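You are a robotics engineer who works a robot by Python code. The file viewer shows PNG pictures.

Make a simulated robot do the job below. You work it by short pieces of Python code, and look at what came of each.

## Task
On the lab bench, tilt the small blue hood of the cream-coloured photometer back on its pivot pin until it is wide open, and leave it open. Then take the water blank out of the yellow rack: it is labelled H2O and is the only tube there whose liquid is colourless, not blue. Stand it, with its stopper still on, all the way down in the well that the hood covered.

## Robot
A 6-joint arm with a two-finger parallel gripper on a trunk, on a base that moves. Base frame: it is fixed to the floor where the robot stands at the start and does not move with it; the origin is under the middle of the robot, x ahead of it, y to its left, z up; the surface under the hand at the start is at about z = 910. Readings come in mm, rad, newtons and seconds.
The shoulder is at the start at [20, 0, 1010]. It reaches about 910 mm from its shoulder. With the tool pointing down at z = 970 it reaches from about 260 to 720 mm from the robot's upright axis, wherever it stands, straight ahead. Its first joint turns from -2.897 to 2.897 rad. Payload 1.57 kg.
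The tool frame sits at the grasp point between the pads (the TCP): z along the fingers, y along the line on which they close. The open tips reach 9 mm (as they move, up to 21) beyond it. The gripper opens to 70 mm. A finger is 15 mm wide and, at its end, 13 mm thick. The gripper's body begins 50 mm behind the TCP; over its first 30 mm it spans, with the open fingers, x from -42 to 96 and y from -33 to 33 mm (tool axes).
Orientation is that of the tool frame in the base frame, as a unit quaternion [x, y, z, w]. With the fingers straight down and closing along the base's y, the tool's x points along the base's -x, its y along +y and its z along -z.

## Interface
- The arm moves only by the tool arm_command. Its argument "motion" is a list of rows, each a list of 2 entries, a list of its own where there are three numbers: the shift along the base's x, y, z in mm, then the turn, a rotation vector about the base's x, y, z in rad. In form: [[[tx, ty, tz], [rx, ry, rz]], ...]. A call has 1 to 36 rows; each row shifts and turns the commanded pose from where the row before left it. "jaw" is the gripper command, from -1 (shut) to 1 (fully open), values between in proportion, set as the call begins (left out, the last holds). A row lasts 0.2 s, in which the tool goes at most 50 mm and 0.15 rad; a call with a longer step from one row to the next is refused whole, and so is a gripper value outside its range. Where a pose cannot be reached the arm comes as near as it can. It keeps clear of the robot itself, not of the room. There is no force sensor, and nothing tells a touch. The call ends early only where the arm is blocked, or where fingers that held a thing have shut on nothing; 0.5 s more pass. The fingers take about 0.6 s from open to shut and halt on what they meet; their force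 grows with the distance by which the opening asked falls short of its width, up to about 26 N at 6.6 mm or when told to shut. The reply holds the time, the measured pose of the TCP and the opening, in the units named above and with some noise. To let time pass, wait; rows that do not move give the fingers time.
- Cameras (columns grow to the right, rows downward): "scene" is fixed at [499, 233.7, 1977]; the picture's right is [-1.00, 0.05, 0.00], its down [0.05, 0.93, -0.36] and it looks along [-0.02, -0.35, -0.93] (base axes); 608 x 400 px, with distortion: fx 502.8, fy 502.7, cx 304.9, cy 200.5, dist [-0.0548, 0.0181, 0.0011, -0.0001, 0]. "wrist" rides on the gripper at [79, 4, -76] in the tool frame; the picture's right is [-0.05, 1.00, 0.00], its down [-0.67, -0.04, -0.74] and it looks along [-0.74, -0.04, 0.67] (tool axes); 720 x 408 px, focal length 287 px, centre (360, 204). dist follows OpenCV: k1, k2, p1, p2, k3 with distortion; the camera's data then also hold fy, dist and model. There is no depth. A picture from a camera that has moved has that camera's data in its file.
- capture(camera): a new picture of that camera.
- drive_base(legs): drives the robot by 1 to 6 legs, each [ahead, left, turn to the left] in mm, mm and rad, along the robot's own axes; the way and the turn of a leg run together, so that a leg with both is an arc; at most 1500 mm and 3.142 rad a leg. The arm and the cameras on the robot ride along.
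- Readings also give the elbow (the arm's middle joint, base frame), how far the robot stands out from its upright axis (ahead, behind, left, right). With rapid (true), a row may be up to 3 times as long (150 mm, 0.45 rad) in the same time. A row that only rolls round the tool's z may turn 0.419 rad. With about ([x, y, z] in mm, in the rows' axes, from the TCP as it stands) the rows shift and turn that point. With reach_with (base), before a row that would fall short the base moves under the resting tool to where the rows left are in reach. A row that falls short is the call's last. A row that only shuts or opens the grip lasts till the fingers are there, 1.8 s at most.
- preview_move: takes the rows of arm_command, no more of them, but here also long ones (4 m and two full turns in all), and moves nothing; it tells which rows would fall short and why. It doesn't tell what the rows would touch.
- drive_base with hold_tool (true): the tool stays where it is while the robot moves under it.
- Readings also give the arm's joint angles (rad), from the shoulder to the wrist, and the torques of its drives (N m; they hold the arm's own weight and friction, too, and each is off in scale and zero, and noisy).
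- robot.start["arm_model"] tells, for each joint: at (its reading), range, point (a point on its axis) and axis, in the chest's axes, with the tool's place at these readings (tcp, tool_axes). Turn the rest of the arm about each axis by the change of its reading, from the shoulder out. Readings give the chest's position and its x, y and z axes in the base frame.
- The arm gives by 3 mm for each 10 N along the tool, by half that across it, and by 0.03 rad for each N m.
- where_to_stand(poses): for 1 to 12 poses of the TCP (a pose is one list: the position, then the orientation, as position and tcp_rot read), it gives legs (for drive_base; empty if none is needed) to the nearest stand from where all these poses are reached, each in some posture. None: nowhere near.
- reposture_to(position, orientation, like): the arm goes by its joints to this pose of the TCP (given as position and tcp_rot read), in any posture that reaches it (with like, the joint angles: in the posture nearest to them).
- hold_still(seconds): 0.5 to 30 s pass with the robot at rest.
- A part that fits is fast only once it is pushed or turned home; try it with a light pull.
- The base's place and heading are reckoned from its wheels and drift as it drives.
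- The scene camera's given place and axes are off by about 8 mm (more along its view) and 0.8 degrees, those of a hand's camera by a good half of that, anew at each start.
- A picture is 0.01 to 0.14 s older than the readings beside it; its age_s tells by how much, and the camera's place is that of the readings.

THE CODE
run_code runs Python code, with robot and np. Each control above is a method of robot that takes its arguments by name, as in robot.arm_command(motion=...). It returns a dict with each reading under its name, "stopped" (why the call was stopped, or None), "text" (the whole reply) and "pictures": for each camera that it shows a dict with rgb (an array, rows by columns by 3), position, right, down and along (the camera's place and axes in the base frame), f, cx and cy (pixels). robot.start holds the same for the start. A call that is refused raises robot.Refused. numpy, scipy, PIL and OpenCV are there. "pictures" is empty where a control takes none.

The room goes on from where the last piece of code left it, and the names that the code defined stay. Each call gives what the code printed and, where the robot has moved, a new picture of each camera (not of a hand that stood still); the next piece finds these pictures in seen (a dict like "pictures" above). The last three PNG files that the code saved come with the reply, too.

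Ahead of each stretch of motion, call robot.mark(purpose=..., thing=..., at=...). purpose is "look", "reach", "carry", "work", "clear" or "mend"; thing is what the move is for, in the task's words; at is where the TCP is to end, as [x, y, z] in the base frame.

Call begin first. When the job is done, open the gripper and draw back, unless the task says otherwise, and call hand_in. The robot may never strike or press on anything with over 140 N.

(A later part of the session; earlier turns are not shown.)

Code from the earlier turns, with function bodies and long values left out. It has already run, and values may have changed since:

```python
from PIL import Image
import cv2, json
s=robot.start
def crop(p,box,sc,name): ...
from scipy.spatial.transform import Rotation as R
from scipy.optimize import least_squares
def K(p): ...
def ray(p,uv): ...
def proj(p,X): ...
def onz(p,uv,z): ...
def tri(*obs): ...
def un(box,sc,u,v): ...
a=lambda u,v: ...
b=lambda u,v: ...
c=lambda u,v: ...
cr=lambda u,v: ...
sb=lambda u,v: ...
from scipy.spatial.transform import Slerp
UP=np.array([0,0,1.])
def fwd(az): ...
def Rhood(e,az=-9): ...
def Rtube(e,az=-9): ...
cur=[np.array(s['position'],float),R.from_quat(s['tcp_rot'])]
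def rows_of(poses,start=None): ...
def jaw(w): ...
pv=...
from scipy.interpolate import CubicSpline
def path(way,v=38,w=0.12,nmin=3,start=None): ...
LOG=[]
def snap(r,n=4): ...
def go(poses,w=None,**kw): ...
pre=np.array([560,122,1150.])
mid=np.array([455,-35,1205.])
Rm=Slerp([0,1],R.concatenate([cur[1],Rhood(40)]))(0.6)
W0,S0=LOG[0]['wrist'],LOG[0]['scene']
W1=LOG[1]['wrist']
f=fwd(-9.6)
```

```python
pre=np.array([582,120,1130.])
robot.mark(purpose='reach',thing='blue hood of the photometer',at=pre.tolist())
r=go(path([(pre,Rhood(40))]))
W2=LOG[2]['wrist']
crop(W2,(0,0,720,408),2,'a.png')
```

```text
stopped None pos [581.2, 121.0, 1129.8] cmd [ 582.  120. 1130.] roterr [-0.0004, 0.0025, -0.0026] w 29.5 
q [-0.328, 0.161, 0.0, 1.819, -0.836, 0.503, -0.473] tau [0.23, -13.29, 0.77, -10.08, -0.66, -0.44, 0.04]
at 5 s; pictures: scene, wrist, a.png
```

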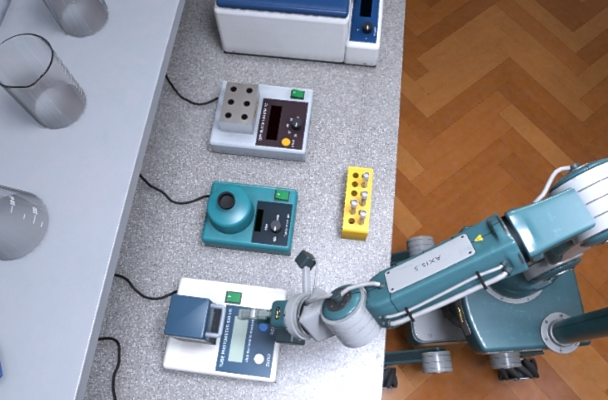

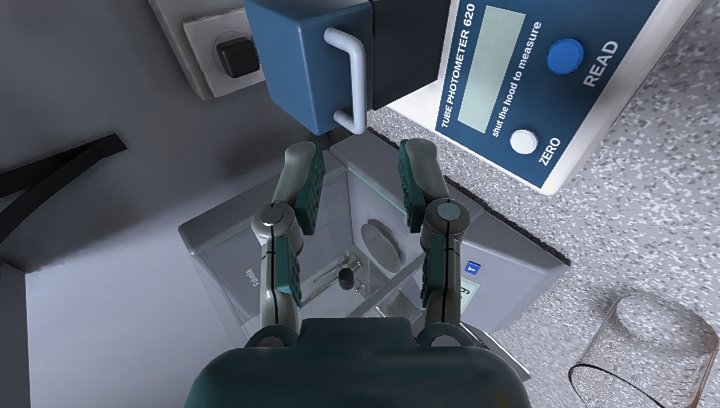

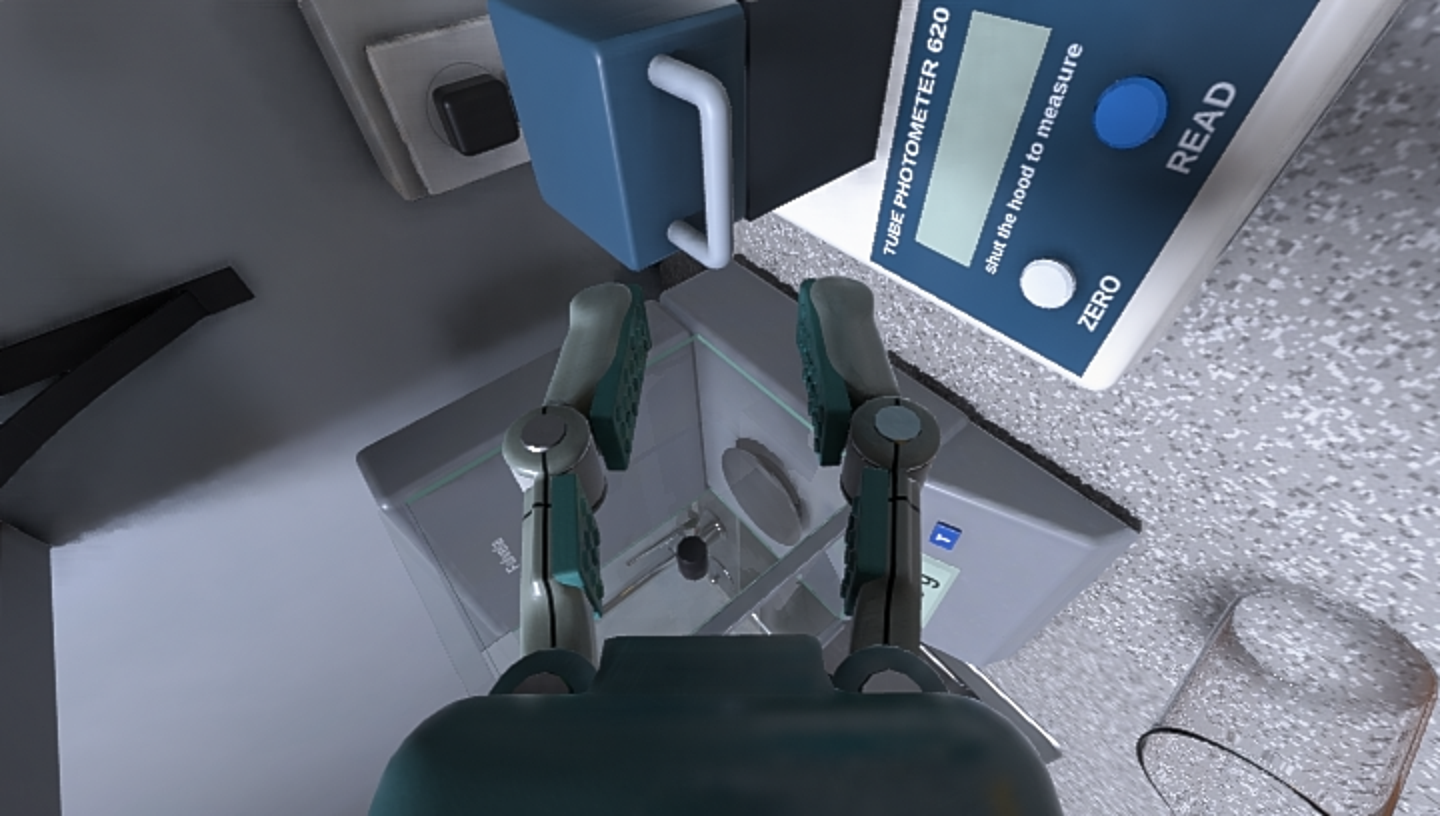

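```python
OBS=[]
def add(fr,box,sc,**kw):
    for n,uv in kw.items(): OBS.append((fr,n,np.array(un(box,sc,*uv))))
add(0,(490,120),5,pFR=(466,213),pFL=(815,256),pBL=(575,457),dFR=(405,344),dFL=(624,365),dBL=(570,418),dBR=(355,397),read=(513,293),zero=(678,310),hFR=(440,737),hFL=(626,743),hBL=(487,839),hBR=(315,825),hbFR=(366,607),tFL=(550,618),tbFL=(452,462),bFR=(287,80),haR=(492,653),haL=(634,663),hrR=(443,688),hrL=(581,700))
add(1,(340,50),5,pFR=(727,380),pFL=(881,748),dFR=(543,481),dFL=(656,701),dBL=(574,705),read=(672,518),zero=(747,682),bFR=(783,66))
add(1,(320,140),8,hFR=(403,563),hBR=(153,549),hBL=(345,775),hFL=(606,811),hbFR=(541,339),haR=(592,518),hrR=(477,518),hrL=(624,709))
add(2,(0,0),2,pFL=(1083,376),pBL=(871,261),dFR=(1051,28),dBR=(972,11),dBL=(917,239),dFL=(970,266),read=(1131,114),zero=(1047,285),hFR=(598,48),hFL=(636,271),hBL=(542,197),hbFR=(742,3),tFL=(748,221),tbFL=(875,159),haR=(713,93),haL=(720,257),hrR=(660,70),hrL=(677,232))
add('S',(150,260),6,pFR=(772,308),pFL=(719,706),pBL=(394,662),dFR=(594,346),dFL=(551,615),dBL=(468,605),dBR=(511,336),read=(681,403),zero=(653,593),hFR=(357,235),hFL=(322,470),hBR=(135,208),hBL=(86,440),haR=(440,278),haL=(413,452),tbFL=(391,508))
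add('S',(320,150),9,h2o=(415,228),t2=(400,397),t1=(386,570),t3=(309,475),hole0=(321,229),hole1=(314,308),hole5=(285,638))
add(0,(380,0),3.5,h2o=(248,210),t2=(385,232),t1=(522,250),t3=(423,305),hole0=(133,191),hole1=(192,199),hole5=(428,233))
OBS+= [(0,'dry',np.array(cr(708,588)[1])),('S','dry',np.array(sb(671,353)[1])),(0,'cen',np.array(cr(1112,716)[1])),('S','cen',np.array(sb(757,137)[1])),
 (0,'ybtn',np.array(cr(737,505)[1])),('S','ybtn',np.array(sb(629,313)[1])),(0,'cup',np.array(cr(549,349)[1])),('S','cup',np.array(sb(496,439)[1])),(1,'cup',np.array([280.,38])),
 (0,'dh1',np.array(cr(786,367)[1])),('S','dh1',np.array(sb(502,254)[1])),(0,'dh2',np.array(cr(864,400)[1])),('S','dh2',np.array(sb(548,199)[1])),
 (1,'T',np.array([530,258.5])),(2,'T',np.array([472.5,267.5]))]
SYM=[(np.array(un((0,0),2,543,433)),np.array(un((0,0),2,898,423))),(np.array(cr(1057,318)[1]),np.array(cr(367,328)[1]))]
def camR(p): return R.from_matrix(np.stack([p['right'],p['down'],p['along']],1))
def mk(p,Rm,pos):
    q=dict(p);M=Rm.as_matrix();q['right'],q['down'],q['along']=M.T;q['position']=pos;return q
Rtc=R.concatenate([e['rot'].inv()*camR(e['wrist']) for e in LOG]).mean(); ptc=np.mean([e['rot'].inv().apply(e['wrist']['position']-e['pos']) for e in LOG],0)
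print(ptc,Rtc.as_matrix().T)
def cam_of(fr,x,frames):
    if fr=='S': return mk(S0,camR(S0)*R.from_rotvec(x[9:12]),S0['position']+x[6:9])
    if fr=='T': return mk(W0,Rtc*R.from_rotvec(x[3:6]),ptc+Rtc.apply(x[0:3]))
    p=LOG[fr]['wrist'];Rc=camR(p);d=x[12+6*frames.index(fr):][:6] if fr in frames else np.zeros(6)
    return mk(p,Rc*R.from_rotvec(x[3:6]+d[3:]),p['position']+Rc.apply(x[0:3]+d[:3]))
def BA(verbose=True):
    global XB,FR,PT
    names=sorted({n for _,n,_ in OBS if sum(m==n for _,m,_ in OBS)>1});frames=sorted({f for f,_,_ in OBS if f!='S'});n0=12+6*len(frames)
    x0=np.zeros(n0);X0=[tri(*[(cam_of(f,x0,frames),uv) for f,m,uv in OBS if m==n])[0] for n in names]
    grp={f:([names.index(n) for g,n,_ in OBS if g==f and n in names],np.array([uv for g,n,uv in OBS if g==f and n in names])) for f in frames+['S']}
    sig=np.r_[[3]*3,[.006]*3,[6,6,10],[.011]*3,([.6]*3+[.002]*3)*len(frames)]
    def res(x):
        X=x[n0:].reshape(-1,3);out=[x[:n0]/sig]
        for f,(ix,uv) in grp.items(): out.append(((proj(cam_of(f,x,frames),X[ix])-uv)/0.5).ravel())
        T=cam_of('T',x,frames)
        for (l,r_),Y in zip(SYM,X[len(names):]): out.append(((proj(T,[Y*[1,-1,1],Y])-[l,r_])/0.5).ravel()); out.append([(Y[0]-8.5)/2])
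        for g in (['pFR','pFL','pBL','dFR','dFL','dBL','dBR'],['hFR','hFL','hBL','hBR'],['dry','cen','bFR']):
            z=X[[names.index(n) for n in g],2];out.append((z-z.mean())/(0.5 if g[0]!='dry' else 2))
        return np.concatenate(out)
    sol=least_squares(res,np.r_[x0,np.ravel(X0),np.ravel([[8,30,-15]]*len(SYM))],x_scale='jac',loss='soft_l1',f_scale=2)
    XB,FR=sol.x[:n0],frames;X=sol.x[n0:].reshape(-1,3);PT=dict(zip(names,X))
    print('cost',sol.cost,'wrist',XB[:3],np.degrees(XB[3:6]),'scene',XB[6:9],np.degrees(XB[9:12]),'sym',X[len(names):])
    print('frames',[(f,XB[12+6*i:15+6*i],np.degrees(XB[15+6*i:18+6*i])) for i,f in enumerate(frames)])
    if verbose:
        for n in names: print(n,PT[n],[ (f,round(float(np.linalg.norm(proj(C(f),PT[n])[0]-uv)),1)) for f,m,uv in OBS if m==n])
C=lambda f:cam_of(f,XB,FR)
BA()
```

```text
[ 79.2    4.5  -76.82] [[-0.05  1.    0.  ]
 [-0.67 -0.03 -0.75]
 [-0.74 -0.04  0.67]]
cost 37.49831286709903 wrist [-0.55  1.64  3.89] [-0.03 -0.01 -0.6 ] scene [ 0.86  0.21 -6.77] [-0.14 -0.19  0.33] sym [[  9.55  26.53 -20.65]
 [  7.66  48.34 -30.76]]
frames [(0, array([-0.06, -0.16, -0.06]), array([ 0.  ,  0.03, -0.01])), (1, array([-0.29, -0.09,  0.23]), array([ 0.02, -0.12,  0.02])), (2, array([ 0.06,  0.31, -0.04]), array([-0.02,  0.1 ,  0.01]))]
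T [613.71 355.79 972.08] [(1, 0.2), (2, 0.2)]
bFR [529.86  42.97 926.44] [(0, 0.3), (1, 0.2)]
cen [ 369.69 -522.08  928.55] [(0, 0.5), ('S', 1.0)]
cup [ 643.21 -127.72 1039.63] [(0, 0.3), ('S', 0.3), (1, 0.0)]
dBL [648.86 174.53 975.23] [(0, 0.4), (1, 0.5), (2, 0.6), ('S', 0.2)]
dBR [635.35  91.67 975.28] [(0, 0.2), (2, 0.2), ('S', 0.5)]
dFL [622.71 179.   975.04] [(0, 0.4), (1, 0.2), (2, 0.3), ('S', 0.1)]
dFR [608.54  96.11 975.18] [(0, 0.3), (1, 0.5), (2, 0.5), ('S', 0.5)]
dh1 [ 642.19 -334.47 1014.56] [(0, 0.1), ('S', 0.1)]
dh2 [ 595.68 -395.09 1014.01] [(0, 0.2), ('S', 0.3)]
dry [ 477.93 -258.52  924.94] [(0, 0.3), ('S', 0.5)]
h2o [ 358.65 -168.96 1030.27] [('S', 0.2), (0, 0.1)]
hBL [ 739.42  131.25 1097.12] [(0, 0.3), (1, 0.2), (2, 0.3), ('S', 0.3)]
hBR [ 727.15   66.32 1096.68] [(0, 0.1), (1, 0.3), ('S', 0.2)]
hFL [ 673.19  142.56 1096.97] [(0, 1.4), (1, 0.2), (2, 0.6), ('S', 0.9)]
hFR [ 662.58   77.11 1096.88] [(0, 0.6), (1, 0.5), (2, 0.2), ('S', 0.2)]
haL [ 648.57  137.89 1079.65] [(0, 0.5), (2, 0.3), ('S', 0.2)]
haR [ 640.35   89.86 1079.61] [(0, 0.6), (1, 0.2), (2, 0.3), ('S', 1.0)]
hbFR [ 663.26   76.39 1047.72] [(0, 0.3), (1, 0.5), (2, 0.2)]
hole0 [ 373.05 -193.55  975.41] [('S', 0.1), (0, 0.0)]
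hole1 [ 376.56 -173.33  975.2 ] [('S', 0.1), (0, 0.0)]
hole5 [390.78 -90.87 976.51] [('S', 0.1), (0, 0.0)]
hrL [ 672.34  135.63 1079.36] [(0, 0.2), (1, 1.0), (2, 0.5)]
hrR [ 663.09   85.97 1079.67] [(0, 0.2), (1, 0.9), (2, 0.3)]
pBL [672.96 191.37 975.27] [(0, 0.5), (2, 0.5), ('S', 0.4)]
pFL [570.37 208.9  975.12] [(0, 0.6), (1, 0.1), (2, 0.2), ('S', 0.3)]
pFR [549.2   86.1  975.06] [(0, 0.5), (1, 0.5), ('S', 0.3)]
read [579.34 115.72 978.98] [(0, 0.7), (1, 0.1), (2, 0.2), ('S', 0.1)]
t1 [ 372.91  -86.9  1031.9 ] [('S', 0.3), (0, 0.1)]
t2 [ 366.28 -128.11 1030.92] [('S', 0.0), (0, 0.0)]
t3 [ 388.49 -110.53 1031.85] [('S', 0.1), (0, 0.0)]
tFL [ 675.21  145.39 1045.43] [(0, 0.1), (2, 0.0)]
tbFL [672.55 144.03 975.79] [(0, 0.4), (2, 0.2), ('S', 0.5)]
ybtn [ 519.93 -282.8   973.62] [(0, 0.0), ('S', 0.1)]
zero [589.83 174.33 979.31] [(0, 0.3), (1, 0.3), (2, 0.0), ('S', 0.0)]
at 5 s; pictures: none, as the robot has not moved
```

```python
AZ=-9.7;f=fwd(AZ);lf=np.cross(UP,f)
hc=np.mean([PT[k] for k in ('hFR','hFL','hBL','hBR')],0);bar=(PT['haL']+PT['haR'])/2
piv=np.r_[(hc+36*f)[:2],1047.]
def hoodpose(th,e,piv,dz=10.5):
    B=piv+R.from_rotvec(lf*np.radians(th)).apply(bar-piv);Rt=Rhood(e,AZ);return B-Rt.apply([0,0,dz]),Rt
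el=lambda th:32+th*23/110
print(robot.preview_move(motion=rows_of([hoodpose(t,el(t),piv) for t in range(0,121,10)]))['text'])
g,Rg=hoodpose(0,32,piv)
robot.mark(purpose='reach',thing='handle of the blue hood',at=g.tolist())
r=go(path([(g-Rg.apply([0,0,28]),Rg),(g,Rg)],v=14,w=0.06),w=16)
W3=LOG[3]['wrist']
def overlay(p,pts,box,sc,name,lines=()):
    im=np.array(Image.fromarray(p['rgb']).crop(box).resize((int((box[2]-box[0])*sc),int((box[3]-box[1])*sc)),Image.BICUBIC))
    t=lambda X:tuple(np.round((proj(p,X)[0]+.5-box[:2])*sc-.5).astype(int).tolist())
    for X in pts: cv2.circle(im,t(X),3,(255,0,0),-1)
    for A,B in lines: cv2.line(im,t(A),t(B),(255,255,0),1,cv2.LINE_AA)
    Image.fromarray(im).save(name)
overlay(C(3),[PT[k] for k in ('hFR','hFL','hBL','hBR','haL','haR','hbFR')]+[bar,piv-34*lf],(180,0,540,280),3.5,'a.png')
```

```text
would fall short: row 12, 13 (row 12: the arm is stretched; short by 3.0 mm and 0.0 rad; no clear posture reaches the last pose from here; it does with the base 100.0 mm ahead and 0.0 to the left; it does with the tool turned by [-0.087, -0.524, 0.0] rad about the base axes; with reach_with the robot looks for a place from which the rows are in reach)
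stopped None pos [635.2, 112.9, 1085.5] cmd [ 635.68  115.38 1085.19] roterr [0.0002, 0.0006, 0.0026] w 15.5 
q [-0.298, 0.316, 0.0, 1.801, -1.417, 0.394, 0.094] tau [0.88, -16.13, 0.37, -9.77, -0.55, 0.16, 0.05]
at 7 s; pictures: scene, wrist, a.png
```

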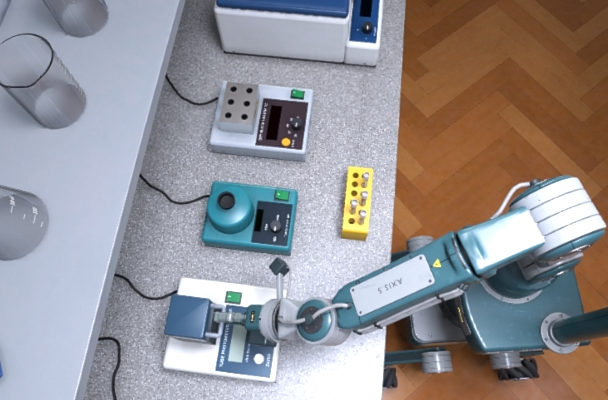

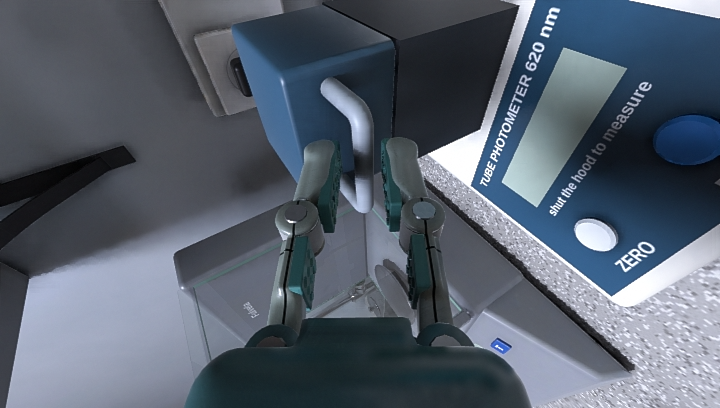

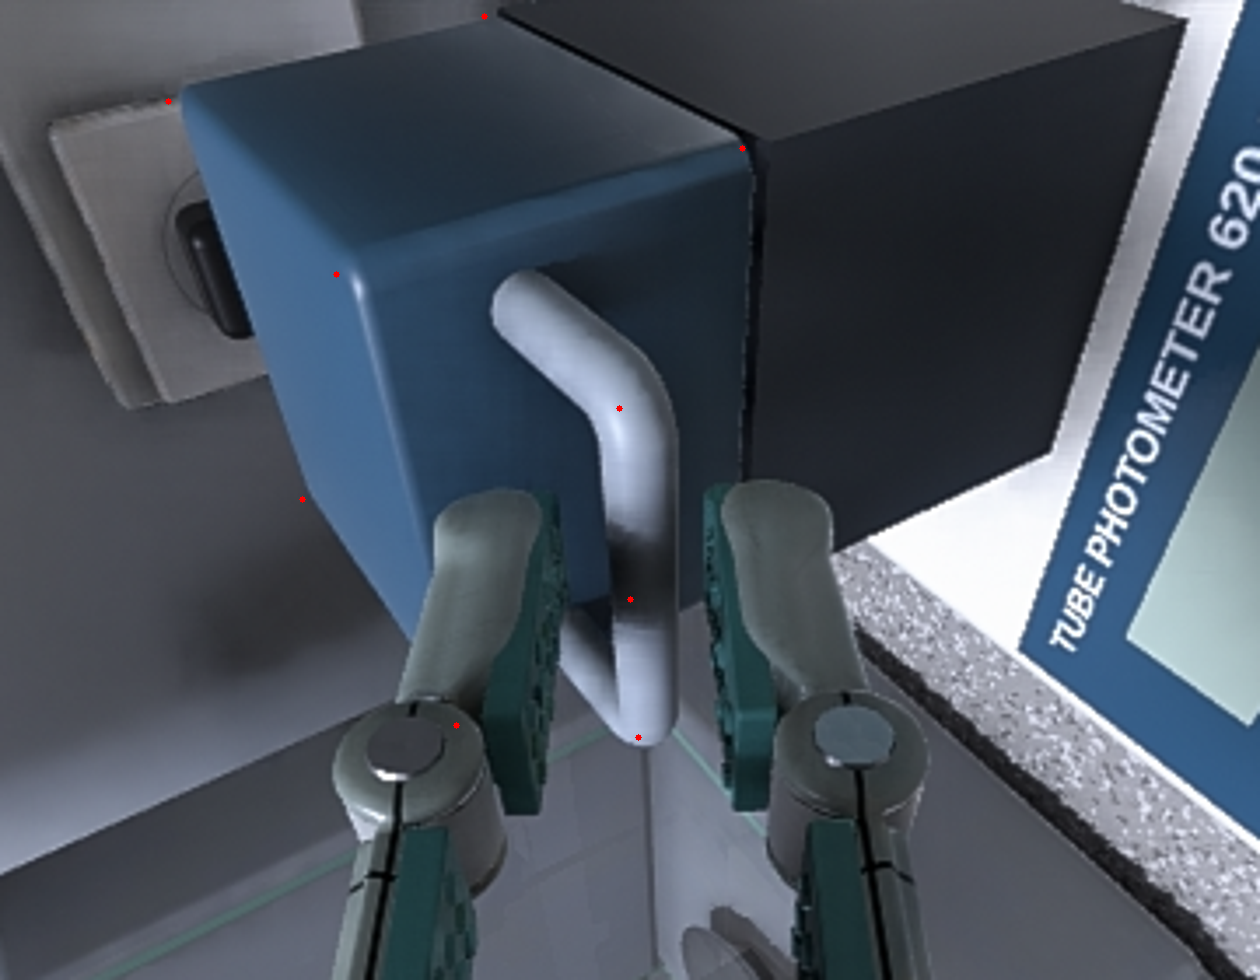

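```python
add(3,(180,0),3.5,hFR=(355,270),hBR=(184,90),hBL=(305,497),hbFR=(750,143),haR=(634,395),haL=(645,722),hrR=(525,305),tbFL=(1052,452),tFR=(772,142),tBR=(499,11),tbFR=(1187,20))
add(3,(0,0),1,dFR=(628,69),dBR=(564,47),dBL=(502,184),dFL=(536,206),pBL=(472,187),pFL=(612,297),zero=(595,236),read=(686,142))
add(0,(490,120),5,tbFR=(282,447)); add(1,(320,140),8,tFR=(551,329))
import inspect
def BA(verbose=True):
    global XB,FR,PT
    names=sorted({n for _,n,_ in OBS if sum(m==n for _,m,_ in OBS)>1});frames=sorted({f for f,_,_ in OBS if f!='S'});n0=12+6*len(frames)
    x0=np.zeros(n0);X0=[tri(*[(cam_of(f,x0,frames),uv) for f,m,uv in OBS if m==n])[0] for n in names]
    grp={f:([names.index(n) for g,n,_ in OBS if g==f and n in names],np.array([uv for g,n,uv in OBS if g==f and n in names])) for f in frames+['S']}
    sig=np.r_[[3]*3,[.006]*3,[6,6,10],[.011]*3,([1.0]*3+[.002]*3)*len(frames)]
    def res(x):
        X=x[n0:].reshape(-1,3);out=[x[:n0]/sig]
        for f,(ix,uv) in grp.items(): out.append(((proj(cam_of(f,x,frames),X[ix])-uv)/0.6).ravel())
        T=cam_of('T',x,frames)
        for (l,r_),Y in zip(SYM,X[len(names):]): out.append(((proj(T,[Y*[1,-1,1],Y])-[l,r_])/0.5).ravel()); out.append([(Y[0]-8.5)/2])
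        for g in (['pFR','pFL','pBL','dFR','dFL','dBL','dBR'],['hFR','hFL','hBL','hBR'],['dry','cen','bFR']):
            z=X[[names.index(n) for n in g],2];out.append((z-z.mean())/(0.5 if g[0]!='dry' else 2))
        return np.concatenate(out)
    sol=least_squares(res,np.r_[x0,np.ravel(X0),np.ravel([[8,30,-15]]*len(SYM))],x_scale='jac',loss='soft_l1',f_scale=2)
    XB,FR=sol.x[:n0],frames;X=sol.x[n0:].reshape(-1,3);PT=dict(zip(names,X))
    print('cost',sol.cost,'wrist',XB[:3],np.degrees(XB[3:6]),'scene',XB[6:9],np.degrees(XB[9:12]),'sym',X[len(names):])
    for i,f in enumerate(frames): print('frame',f,XB[12+6*i:15+6*i],np.degrees(XB[15+6*i:18+6*i]))
    for n in names:
        if verbose is True or (verbose and n in verbose): print(n,PT[n],[ (f,round(float(np.linalg.norm(proj(C(f),PT[n])[0]-uv)),1)) for f,m,uv in OBS if m==n])
BA(['hFR','hFL','hBL','hBR','haL','haR','tFR','tFL','tbFR','tbFL','hbFR'])
print('tBR',onz(C(3),un((180,0),3.5,499,11),PT['tFR'][2]))
el=lambda th:32+th*17/110
print(robot.preview_move(motion=rows_of([hoodpose(t,el(t),piv) for t in range(0,121,10)]))['text'])
robot.mark(purpose='work',thing='blue hood of the photometer',at=hoodpose(45,el(45),piv)[0].tolist())
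r=robot.arm_command(motion=[[[0,0,0],[0,0,0]]],jaw=jaw(5.5));print(r['grip_width'],r['stopped'],r['joint torques'])
if r['stopped'] is None:
    r=go([hoodpose(t,el(t),piv) for t in (1.5,4.5,9,14,19,24,29,34,39,43,45)])
```

```text
cost 47.563818134791454 wrist [-0.71  1.75  5.29] [-0.    0.08 -0.62] scene [ 2.04  1.2  -4.71] [-0.2  -0.22  0.28] sym [[  9.68  26.03 -20.8 ]
 [  7.56  47.62 -30.55]]
frame 0 [-0.38 -0.31 -0.12] [ 0.01 -0.    0.01]
frame 1 [-0.48 -0.32  0.49] [ 0.01 -0.09  0.04]
frame 2 [0.45 0.03 0.87] [0.01 0.03 0.04]
frame 3 [-0.6   0.84 -0.77] [-0.03  0.08 -0.08]
hBL [ 741.53  132.92 1095.91] [(0, 0.4), (1, 0.2), (2, 0.7), ('S', 0.3), (3, 1.3)]
hBR [ 729.36   67.06 1094.7 ] [(0, 0.2), (1, 0.4), ('S', 0.5), (3, 0.5)]
hFL [ 675.38  144.15 1095.28] [(0, 1.5), (1, 0.2), (2, 0.7), ('S', 0.9)]
hFR [ 664.73   78.65 1095.18] [(0, 0.7), (1, 0.2), (2, 0.6), ('S', 0.1), (3, 0.4)]
haL [ 651.2   139.58 1077.59] [(0, 0.6), (2, 0.4), ('S', 0.1), (3, 0.4)]
haR [ 642.95   91.35 1077.33] [(0, 0.7), (1, 0.2), (2, 0.4), ('S', 1.0), (3, 0.3)]
hbFR [ 665.57   77.68 1045.7 ] [(0, 0.3), (1, 0.5), (2, 0.1), (3, 0.1)]
tFL [ 677.64  147.14 1043.31] [(0, 0.1), (2, 0.0)]
tFR [ 662.48   77.44 1044.87] [(3, 0.0), (1, 0.1)]
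tbFL [675.02 145.66 972.87] [(0, 0.7), (2, 0.2), ('S', 0.4), (3, 0.4)]
tbFR [662.27  76.95 974.72] [(3, 0.0), (0, 0.0)]
tBR [ 730.81   65.63 1044.87]
every row is in reach
8.0 None [0.28, -14.7, 0.42, -9.5, -0.7, 0.04, -0.02]
stopped None pos [683.9, 106.6, 1145.9] cmd [ 685.98  106.78 1142.39] roterr [0.005, -0.0019, 0.0007] w 8.0 
q [-0.246, 0.405, 0.0, 1.442, -0.653, 0.541, -0.717] tau [-0.61, -12.98, 0.22, -8.2, -0.26, -1.05, 0.05]
at 11 s; pictures: scene, wrist
```

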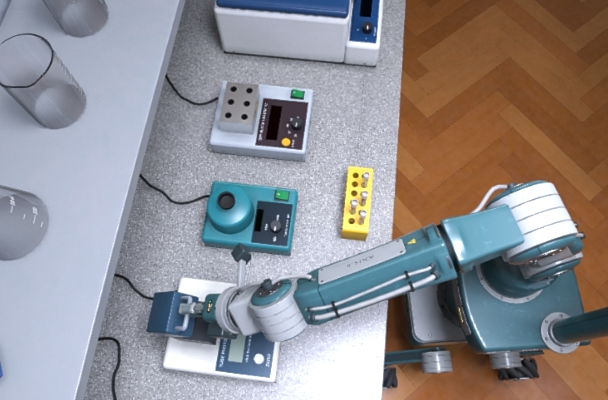

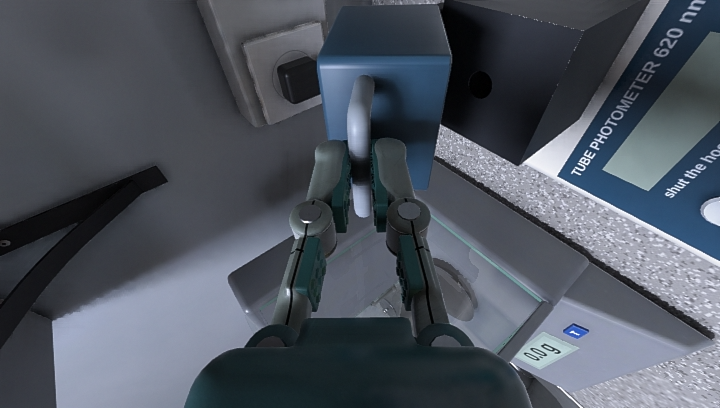

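```python
def gam(p,g=0.55):
    q=dict(p);q['rgb']=(255*(p['rgb']/255.)**g).astype(np.uint8);return q
def rot(X,th,pv): return pv+R.from_rotvec(lf*np.radians(th)).apply(np.array(X)-pv)
ks=('hFR','hFL','hBL','hBR','haL','haR','hbFR','hrR')
overlay(gam(C(4)),[rot(PT[k],45,piv) for k in ks]+[PT[k] for k in ('tFR','tFL','pBL','dBL','dFL','dBR')],(300,0,720,240),3.5,'a.png')
overlay({**C('S'),'rgb':gam(LOG[4]['scene'],.7)['rgb']},[rot(PT[k],45,piv) for k in ks],(135,275,235,355),10,'b.png')
```

```text
at 11 s; pictures: a.png, b.png
```

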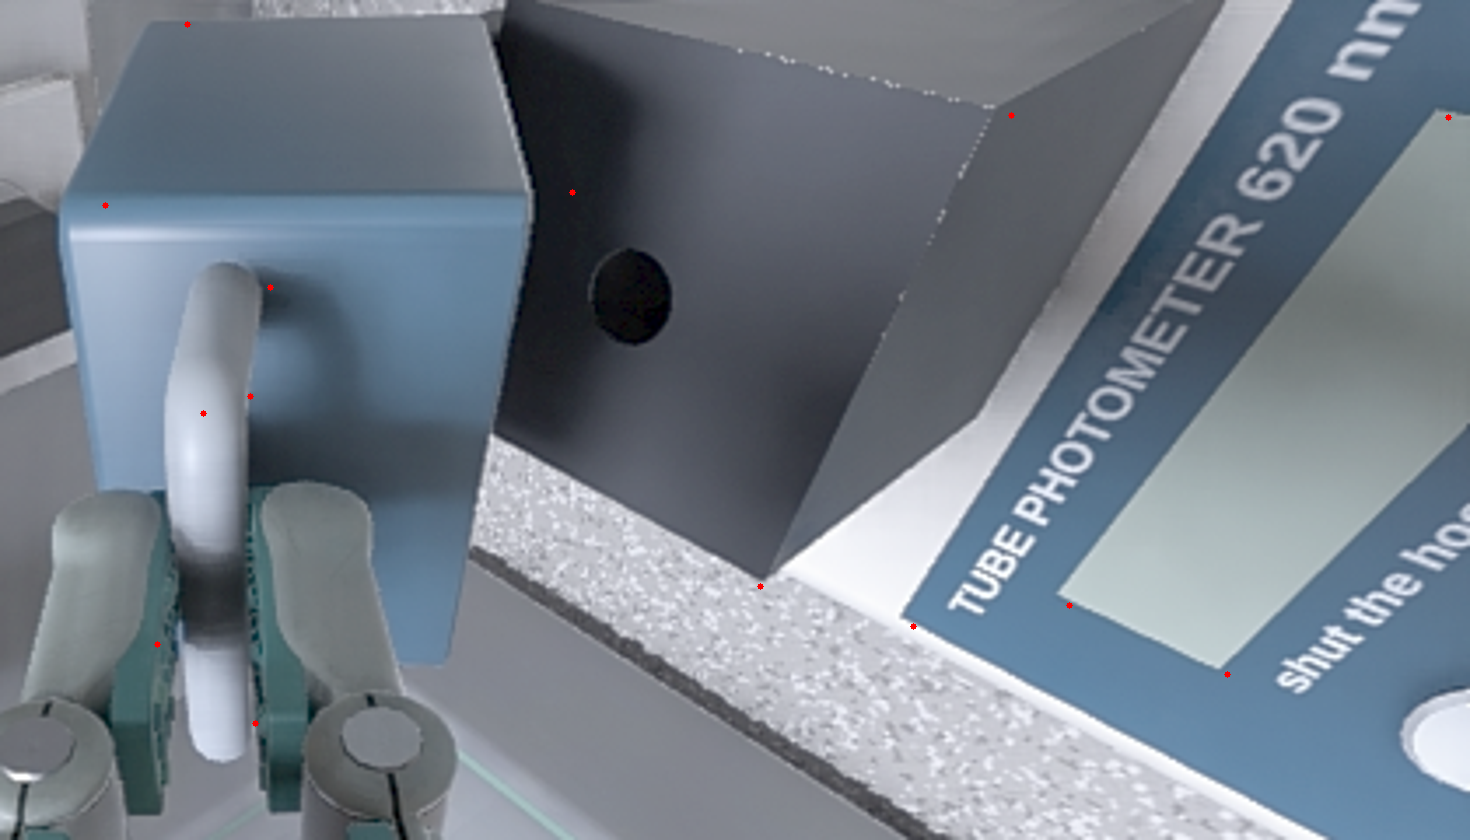

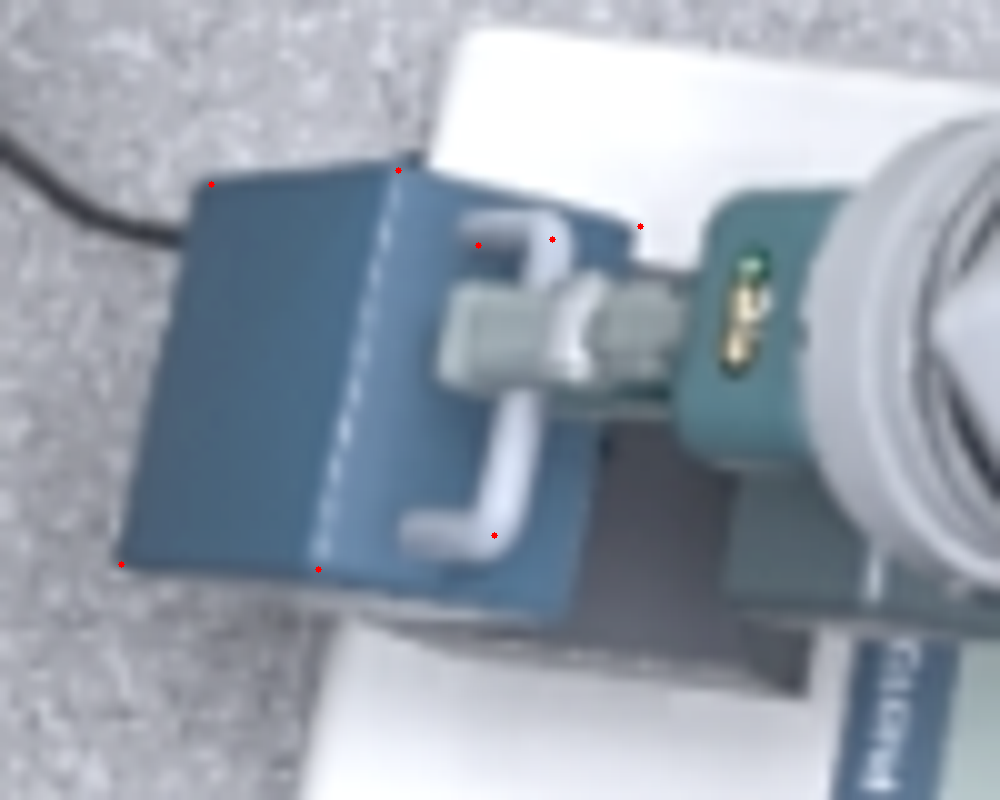

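```python
add(4,(300,0),3.5,tFR=(996,107),tFL=(765,582),pBL=(901,617),dBL=(1058,593),dFL=(1221,669),dBR=(1437,109),tbFL=(977,417))
add(4,(0,0),1,T=(575.5,331)); add(3,(0,0),1,T=(500.5,345.5))
BA(['hFR','hBR','haL','haR','tFR','tFL','hbFR','T','tbFL','pBL'])
hc=np.mean([PT[k] for k in ('hFR','hFL','hBL','hBR')],0);bar2=(PT['haL']+PT['haR'])/2
def onplane(p,uv,n,X):
    o,v=ray(p,uv);return o+v*((X-o)@n)/(v@n)
loc=lambda X:np.array([(X-hc)@f,(X-hc)@lf,X[2]])
side=hc-34*lf
A={'bBR':((492,16),(481,16)),'tBR':((186,88),(148,22)),'bFR':((742,133),(527,188)),'tFR':((350,247),(72,190))}
a0=np.array([loc(onplane(C(3),un((180,0),3.5,*u),lf,side)) for u,_ in A.values()]);a1=np.array([loc(onplane(C(4),un((300,0),3.5,*u),lf,side)) for _,u in A.values()])
print(a0,a1,sep='\n')
def r2(x):
    t=np.radians(x[2]);d=a0[:,[0,2]]-x[:2];return (x[:2]+np.stack([d[:,0]*np.cos(t)+d[:,1]*np.sin(t),-d[:,0]*np.sin(t)+d[:,1]*np.cos(t)],1)-a1[:,[0,2]]).ravel()
so=least_squares(r2,[36,1047,45]);print(so.x,so.fun)
print('old piv',loc(piv),'old bar',loc(bar),'bar',loc(bar2),'hc',hc)
wz=(PT['tFR'][2]+PT['tFL'][2])/2
for uv in [(632,297),(592,295),(672,300),(630,249),(634,345)]: X=onz(C(4),un((300,0),3.5,*uv),wz);print(X,loc(X))
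print(loc(PT['tFR']),loc(PT['tFL']),loc(onz(C(3),un((180,0),3.5,499,11),wz)))
e=LOG[4];print('bar now',loc(e['pos']+e['rot'].apply([0,0,13])))
```

```text
cost 54.17542702972167 wrist [-0.64  1.36  5.94] [-0.06  0.04 -0.61] scene [ 1.62  0.94 -3.47] [-0.25 -0.29  0.34] sym [[  9.62  25.95 -20.32]
 [  7.63  47.38 -30.11]]
frame 0 [-0.41 -0.29 -0.26] [-0.    0.01  0.01]
frame 1 [-0.54 -0.38  0.53] [ 0.03 -0.12  0.04]
frame 2 [ 0.15 -0.3   0.95] [0.02 0.02 0.02]
frame 3 [-0.78  0.47 -0.55] [-0.02  0.06 -0.1 ]
frame 4 [ 0.55  0.68 -0.12] [-0.03  0.03  0.04]
T [615.78 356.35 970.98] [(1, 0.4), (2, 0.3), (4, 0.3), (3, 0.3)]
hBR [ 730.66   67.13 1094.31] [(0, 0.2), (1, 0.4), ('S', 0.5), (3, 0.5)]
hFR [ 665.86   78.69 1094.77] [(0, 0.7), (1, 0.3), (2, 0.6), ('S', 0.1), (3, 0.4)]
haL [ 652.42  139.76 1077.15] [(0, 0.6), (2, 0.4), ('S', 0.1), (3, 0.4)]
haR [ 644.08   91.42 1076.89] [(0, 0.7), (1, 0.2), (2, 0.3), ('S', 1.0), (3, 0.3)]
hbFR [ 666.69   77.76 1045.29] [(0, 0.3), (1, 0.5), (2, 0.1), (3, 0.1)]
pBL [676.79 193.93 972.02] [(0, 0.5), (2, 0.4), ('S', 0.5), (3, 1.1), (4, 0.8)]
tFL [ 675.88  145.53 1045.  ] [(0, 0.6), (2, 0.4), (4, 0.1)]
tFR [ 664.11   77.68 1044.09] [(3, 0.1), (1, 0.1), (4, 0.1)]
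tbFL [676.61 146.16 972.03] [(0, 0.7), (2, 0.0), ('S', 0.4), (3, 0.4), (4, 0.2)]
[[  35.69  -34.   1045.15]
 [  32.52  -34.   1093.83]
 [ -28.95  -34.   1044.21]
 [ -29.98  -34.   1093.84]]
[[  32.44  -34.   1052.64]
 [  67.69  -34.   1086.69]
 [ -12.13  -34.   1096.04]
 [  22.03  -34.   1130.22]]
[  41.18 1050.43   45.7 ] [ 1.12 -1.96 -1.51  0.25 -0.12  0.25  0.51  1.46]
old piv [  32.87   -2.06 1047.  ] old bar [ -60.06   -2.08 1079.63] bar [ -56.62    0.24 1077.02] hc [ 704.02  105.81 1094.88]
[ 706.01  105.3  1044.55] [   2.05   -0.17 1044.55]
[ 713.23  106.18 1044.55] [   9.02    1.91 1044.55]
[ 699.23  104.61 1044.55] [  -4.52   -1.99 1044.55]
[ 707.3    98.31 1044.55] [   4.5    -6.84 1044.55]
[ 704.66  112.62 1044.55] [  -0.51    6.82 1044.55]
[ -34.6   -34.46 1044.09] [ -34.42   34.41 1045.  ] [  34.22  -34.82 1044.55]
bar now [  -9.84   -2.56 1137.74]
at 11 s; pictures: none, as the robot has not moved
```

```python
piv=np.r_[(hc+40*f)[:2],1050.]
bar=np.r_[(hc-56.6*f-2.1*lf)[:2],1077.]
print(hoodpose(45.3,el(45),piv,13)[0],cur[0],LOG[4]['pos'])
el=lambda th:39+(th-45)*9/65
print(robot.preview_move(motion=rows_of([hoodpose(t,el(t),piv,13) for t in range(50,121,10)]))['text'])
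robot.mark(purpose='work',thing='blue hood of the photometer',at=hoodpose(98,el(98),piv,13)[0].tolist())
r=go([hoodpose(t,el(t),piv,13) for t in (47,50.5,55.5,61,66.5,72,77.5,83,88,92.5,96,98)])
def hoodang(i):
    p=C(i);out=[]
    return p
def showhood(i,th):
    ks=('hFR','hFL','hBL','hBR','haL','haR','hbFR','hrR')
    overlay(gam(C(i)),[rot(PT[k],th,piv) for k in ks]+[PT[k] for k in ('tFR','tFL','pBL','T')],(280,0,720,300),3,'a.png')
    overlay({**C('S'),'rgb':gam(LOG[i]['scene'],.7)['rgb']},[rot(PT[k],th,piv) for k in ks],(120,275,220,355),10,'b.png')
showhood(5,98)
```

```text
[ 685.07  106.92 1145.83] [ 685.98  106.78 1142.39] [ 683.9  106.6 1145.9]
every row is in reach
stopped None pos [772.2, 90.8, 1153.9] cmd [ 773.85   91.75 1151.31] roterr [-0.0006, -0.0045, 0.006] w 8.0 
q [-0.178, 0.74, 0.0, 0.819, -0.309, 0.867, -1.115] tau [0.05, -18.42, 0.47, -8.16, -0.09, -1.04, 0.03]
at 14 s; pictures: scene, wrist, a.png, b.png
```

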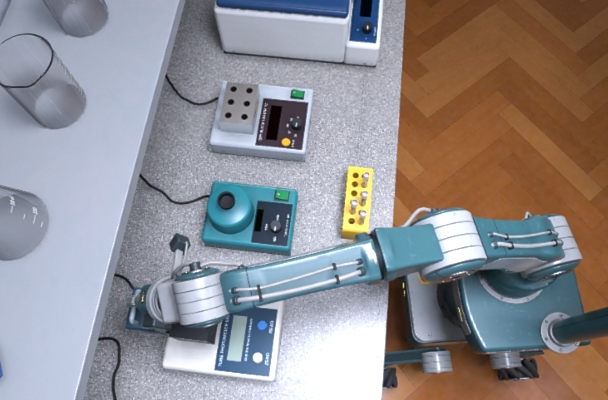

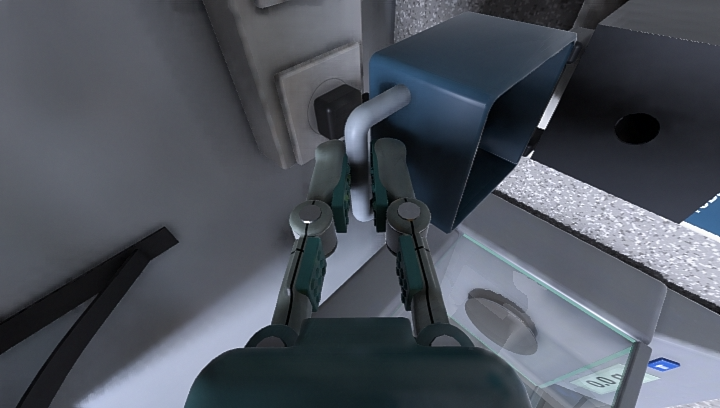

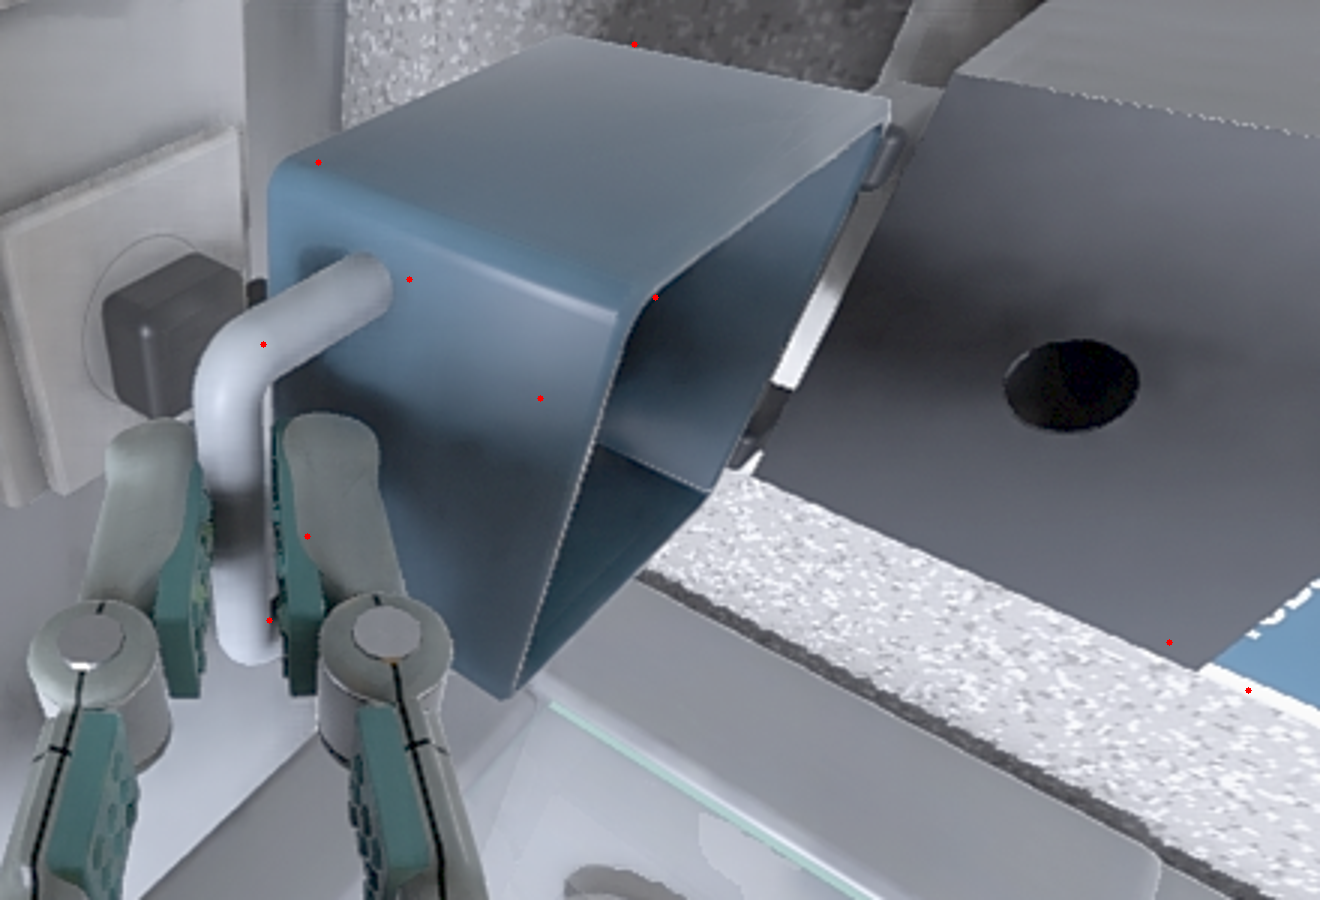

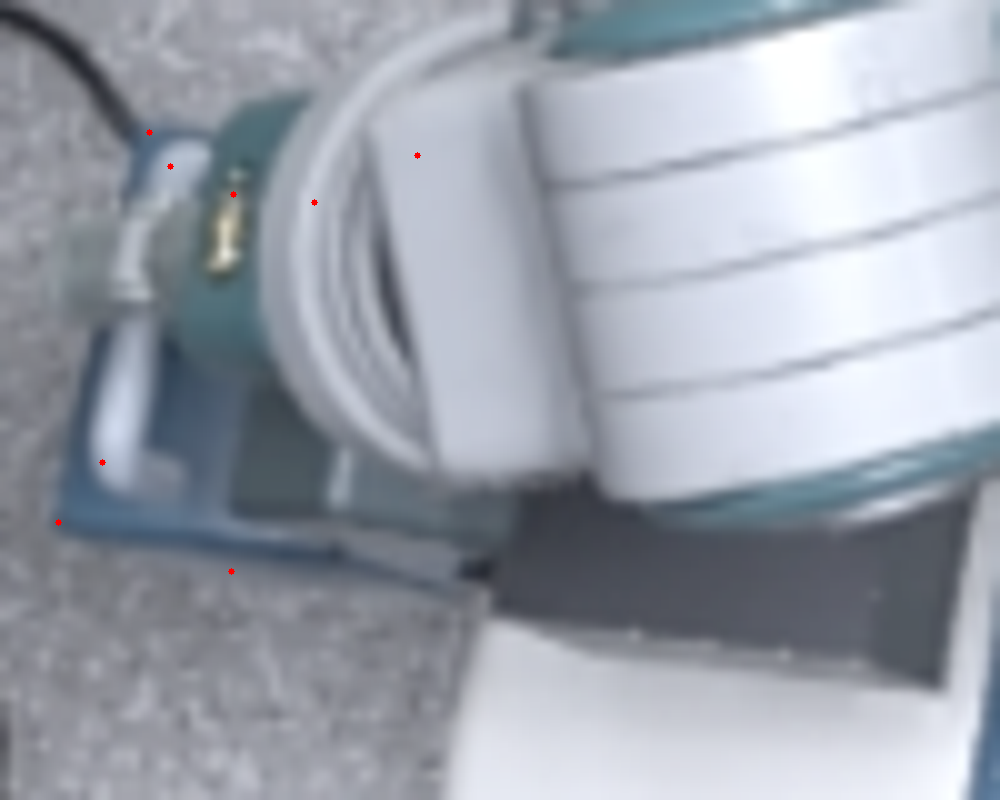

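```python
def shift(A,B,box):
    g=lambda im:cv2.cvtColor(im,cv2.COLOR_RGB2GRAY).astype(np.float32)
    x0,y0,x1,y1=box;M=np.array([[1,0,x0],[0,1,y0]],np.float32)
    cc,M=cv2.findTransformECC(g(A)[y0:y1,x0:x1],g(B),M,cv2.MOTION_TRANSLATION,(3,100,1e-6),None,1)
    return np.round([M[0,2]-x0,M[1,2]-y0,cc],2)
for i in (3,4,5):
    print(i,[shift(LOG[0]['scene']['rgb'],LOG[i]['scene']['rgb'],b_) for b_ in [(250,350,283,386),(210,352,245,380),(158,352,185,376),(340,165,378,240)]])
add(5,(0,0),1,T=(663.5,364.5))
overlay(gam(C(5)),[PT[k] for k in ('tFR','tFL','pBL','T')]+[np.r_[(hc+34.4*(i*f+j*lf))[:2],1044.5] for i in (-1,1) for j in (-1,1)]+[np.r_[(hc+2*f)[:2],1044.5]],(300,0,720,408),2.5,'a.png')
OBS.pop()
a2=np.array([loc(onplane(C(5),un((280,0),3,*u),lf,side)) for u in [(888,97),(560,36),(640,288),(295,158)]]);print(a2)
a1=a2;so=least_squares(r2,[36,1047,95]);print(so.x,so.fun)
im=np.hstack([LOG[i]['scene']['rgb'][300:400,150:300] for i in (0,5)]);Image.fromarray(im).resize((1500,500),Image.BICUBIC).save('b.png')
for e in LOG: print(e['tau'])
```

```text
3 [array([-0.06,  0.1 ,  0.93]), array([-0.04, -0.03,  0.99]), array([-0.,  0.,  1.]), array([ 0.02, -0.02,  1.  ])]
4 [array([-0.01,  0.03,  0.96]), array([-0.  , -0.04,  0.95]), array([0.03, 0.05, 1.  ]), array([ 0.02, -0.03,  1.  ])]
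5 [array([-1.08, -1.13,  0.97]), array([-1.1 , -0.84,  0.98]), array([-0.4 , -0.07,  0.97]), array([-0.01, -0.12,  0.84])]
[[  46.93  -34.   1053.6 ]
 [  95.64  -34.   1055.2 ]
 [  47.31  -34.   1121.42]
 [  96.26  -34.   1118.52]]
[  45.62 1044.64   91.73] [-0.49  0.95 -0.45  1.06  0.13 -2.22  0.81  0.21]
[0.54, -9.2, 0.28, -9.19, -0.09, 0.08, 0.02]
[1.16, -7.33, 0.48, -9.81, -0.42, -0.58, 0.06]
[0.23, -13.29, 0.77, -10.08, -0.66, -0.44, 0.04]
[0.88, -16.13, 0.37, -9.77, -0.55, 0.16, 0.05]
[-0.61, -12.98, 0.22, -8.2, -0.26, -1.05, 0.05]
[0.05, -18.42, 0.47, -8.16, -0.09, -1.04, 0.03]
at 14 s; pictures: a.png, b.png
```

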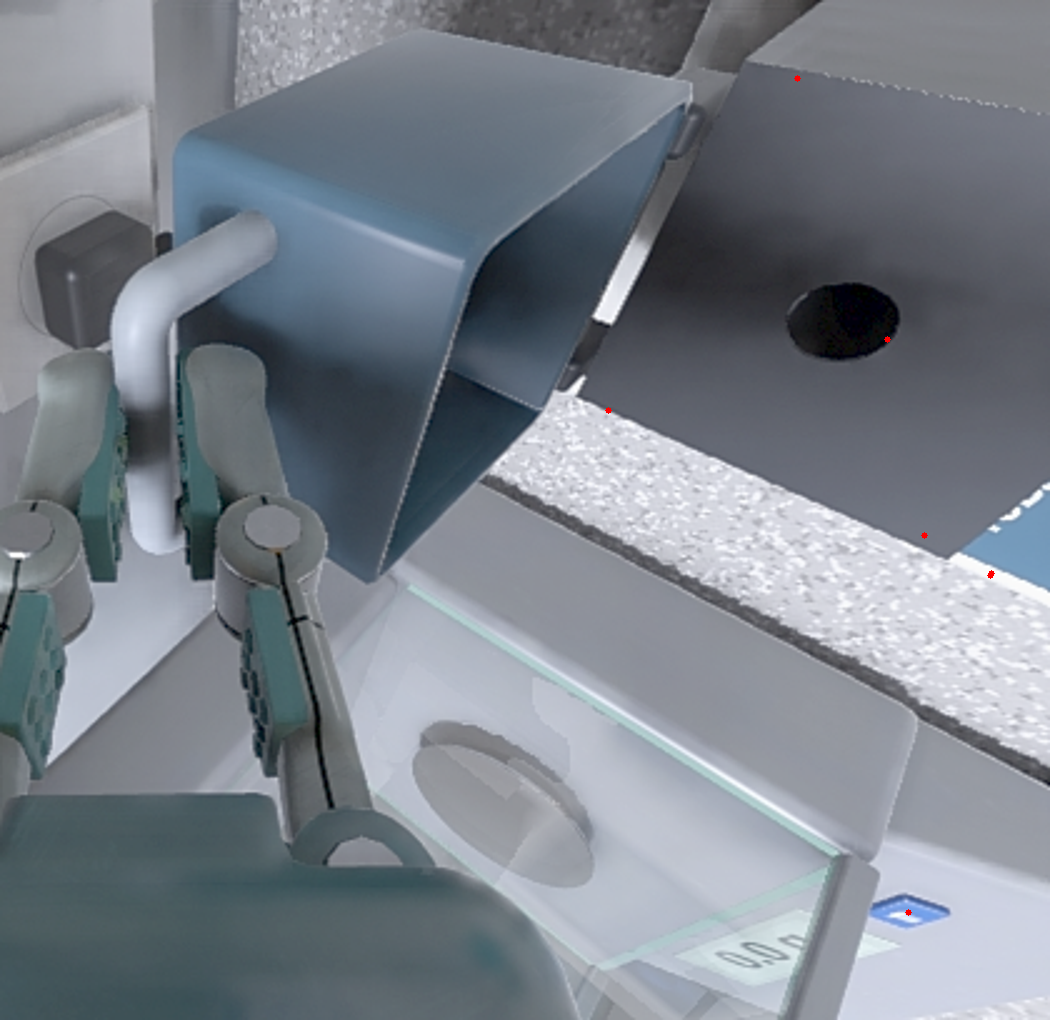

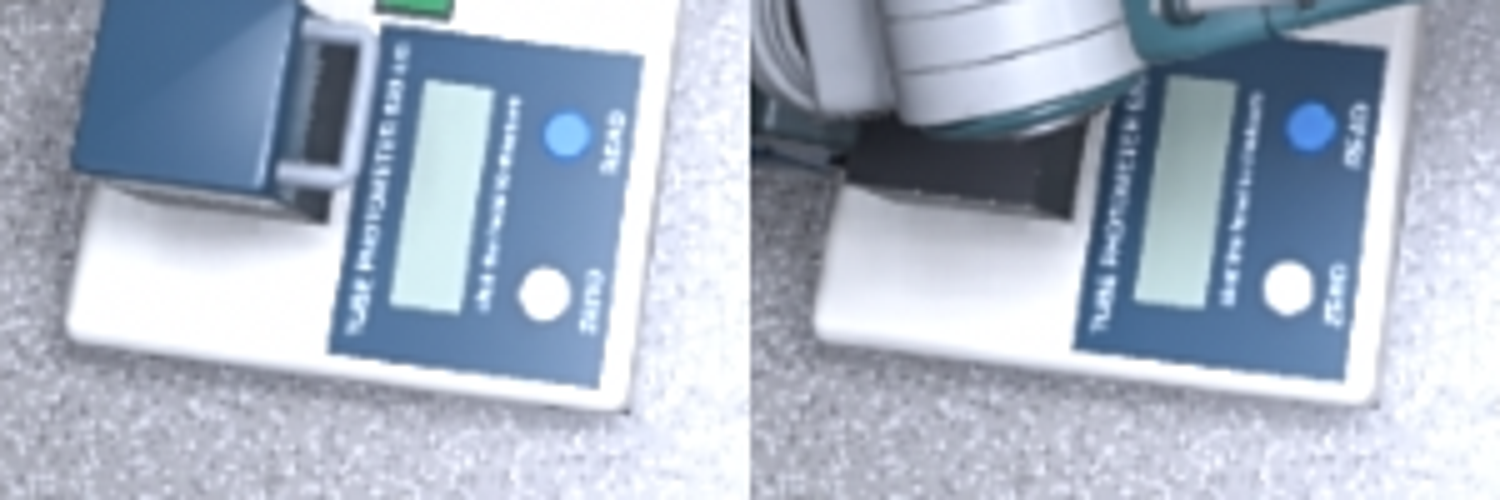

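```python
def L(a_,b_,z): return np.r_[(hc+a_*f+b_*lf)[:2],z]
well0=onz(C(4),un((300,0),3.5,632,297),1044.55)
ob=[(C(5),L(34.3,-34.6,1044.5),un((280,0),3,954,73),1.0),(C(5),L(34.3,34.4,1044.5),un((280,0),3,752,476),1.0),(C(5),PT['tFL'],un((280,0),3,1198,670),1.0),(C(5),well0,un((280,0),3,1072,385),1.0)]
for k,X in [('zero',PT['zero']),('read',PT['read']),('pFL',PT['pFL']),('pBL',PT['pBL']),('dFL',PT['dFL']),('dFR',PT['dFR']),('rear',onz(C('S'),(165,367),968))]:
    u=proj(C('S'),X)[0];ui=np.round(u).astype(int);d=shift(LOG[0]['scene']['rgb'],LOG[5]['scene']['rgb'],(ui[0]-7,ui[1]-7,ui[0]+8,ui[1]+8));print(k,d,loc(X));ob.append((C('S'),X,u+d[:2],0.2))
c0=L(0,0,1044.5);Bm=np.stack([f,lf,UP],1)
def mv(x,X): return c0+Bm@x[:3]+R.from_rotvec(Bm@x[3:]).apply(X-c0)
so=least_squares(lambda x:np.concatenate([(proj(p,mv(x,X))[0]-u)/s_ for p,X,u,s_ in ob]),np.zeros(6));print(so.x[:3],np.degrees(so.x[3:]),so.fun)
print(loc(PT['bFR']))
for a_ in(-158,48):
    for b_ in(-88,88): print(a_,b_,loc(mv(so.x,L(a_,b_,922))))
crop(gam(LOG[5]['scene'],1.5),(240,290,310,400),8,'a.png');crop(gam(LOG[0]['scene'],1.5),(240,290,310,400),8,'b.png')
crop(gam(LOG[5]['wrist'],.5),(500,0,640,180),6,'c.png')
```

```text
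zero [-1.3  -1.19  0.98] [-121.51   50.8   976.21]
read [-1.47 -1.44  0.93] [-121.2    -8.36  975.21]
pFL [-0.81 -1.11  0.96] [-146.74   82.03  972.3 ]
pBL [-1.03 -0.63  0.99] [-41.68  82.27 972.02]
dFL [-1.19 -0.77  0.99] [-89.19  61.09 972.11]
dFR [-1.5  -0.9   0.97] [-89.9  -23.55 972.23]
rear [-0.46 -0.08  0.98] [ 55.56  88.04 968.  ]
[ 6.93 -0.79  0.98] [0.53 3.85 0.6 ] [ 2.93  0.66  2.57 -0.7  -1.01  1.73 -0.79  0.34 -0.89 -0.24 -0.93 -0.2  -1.85 -0.43 -0.22  0.65 -0.48 -0.7  -0.47 -1.48  1.27  1.6 ]
[-158.42  -89.41  922.9 ]
-158 -88 [-158.03  -89.39  933.01]
-158 88 [-159.81   86.59  934.68]
48 -88 [ 47.49 -87.18 919.21]
48 88 [ 45.71  88.8  920.88]
at 14 s; pictures: a.png, b.png, c.png
```

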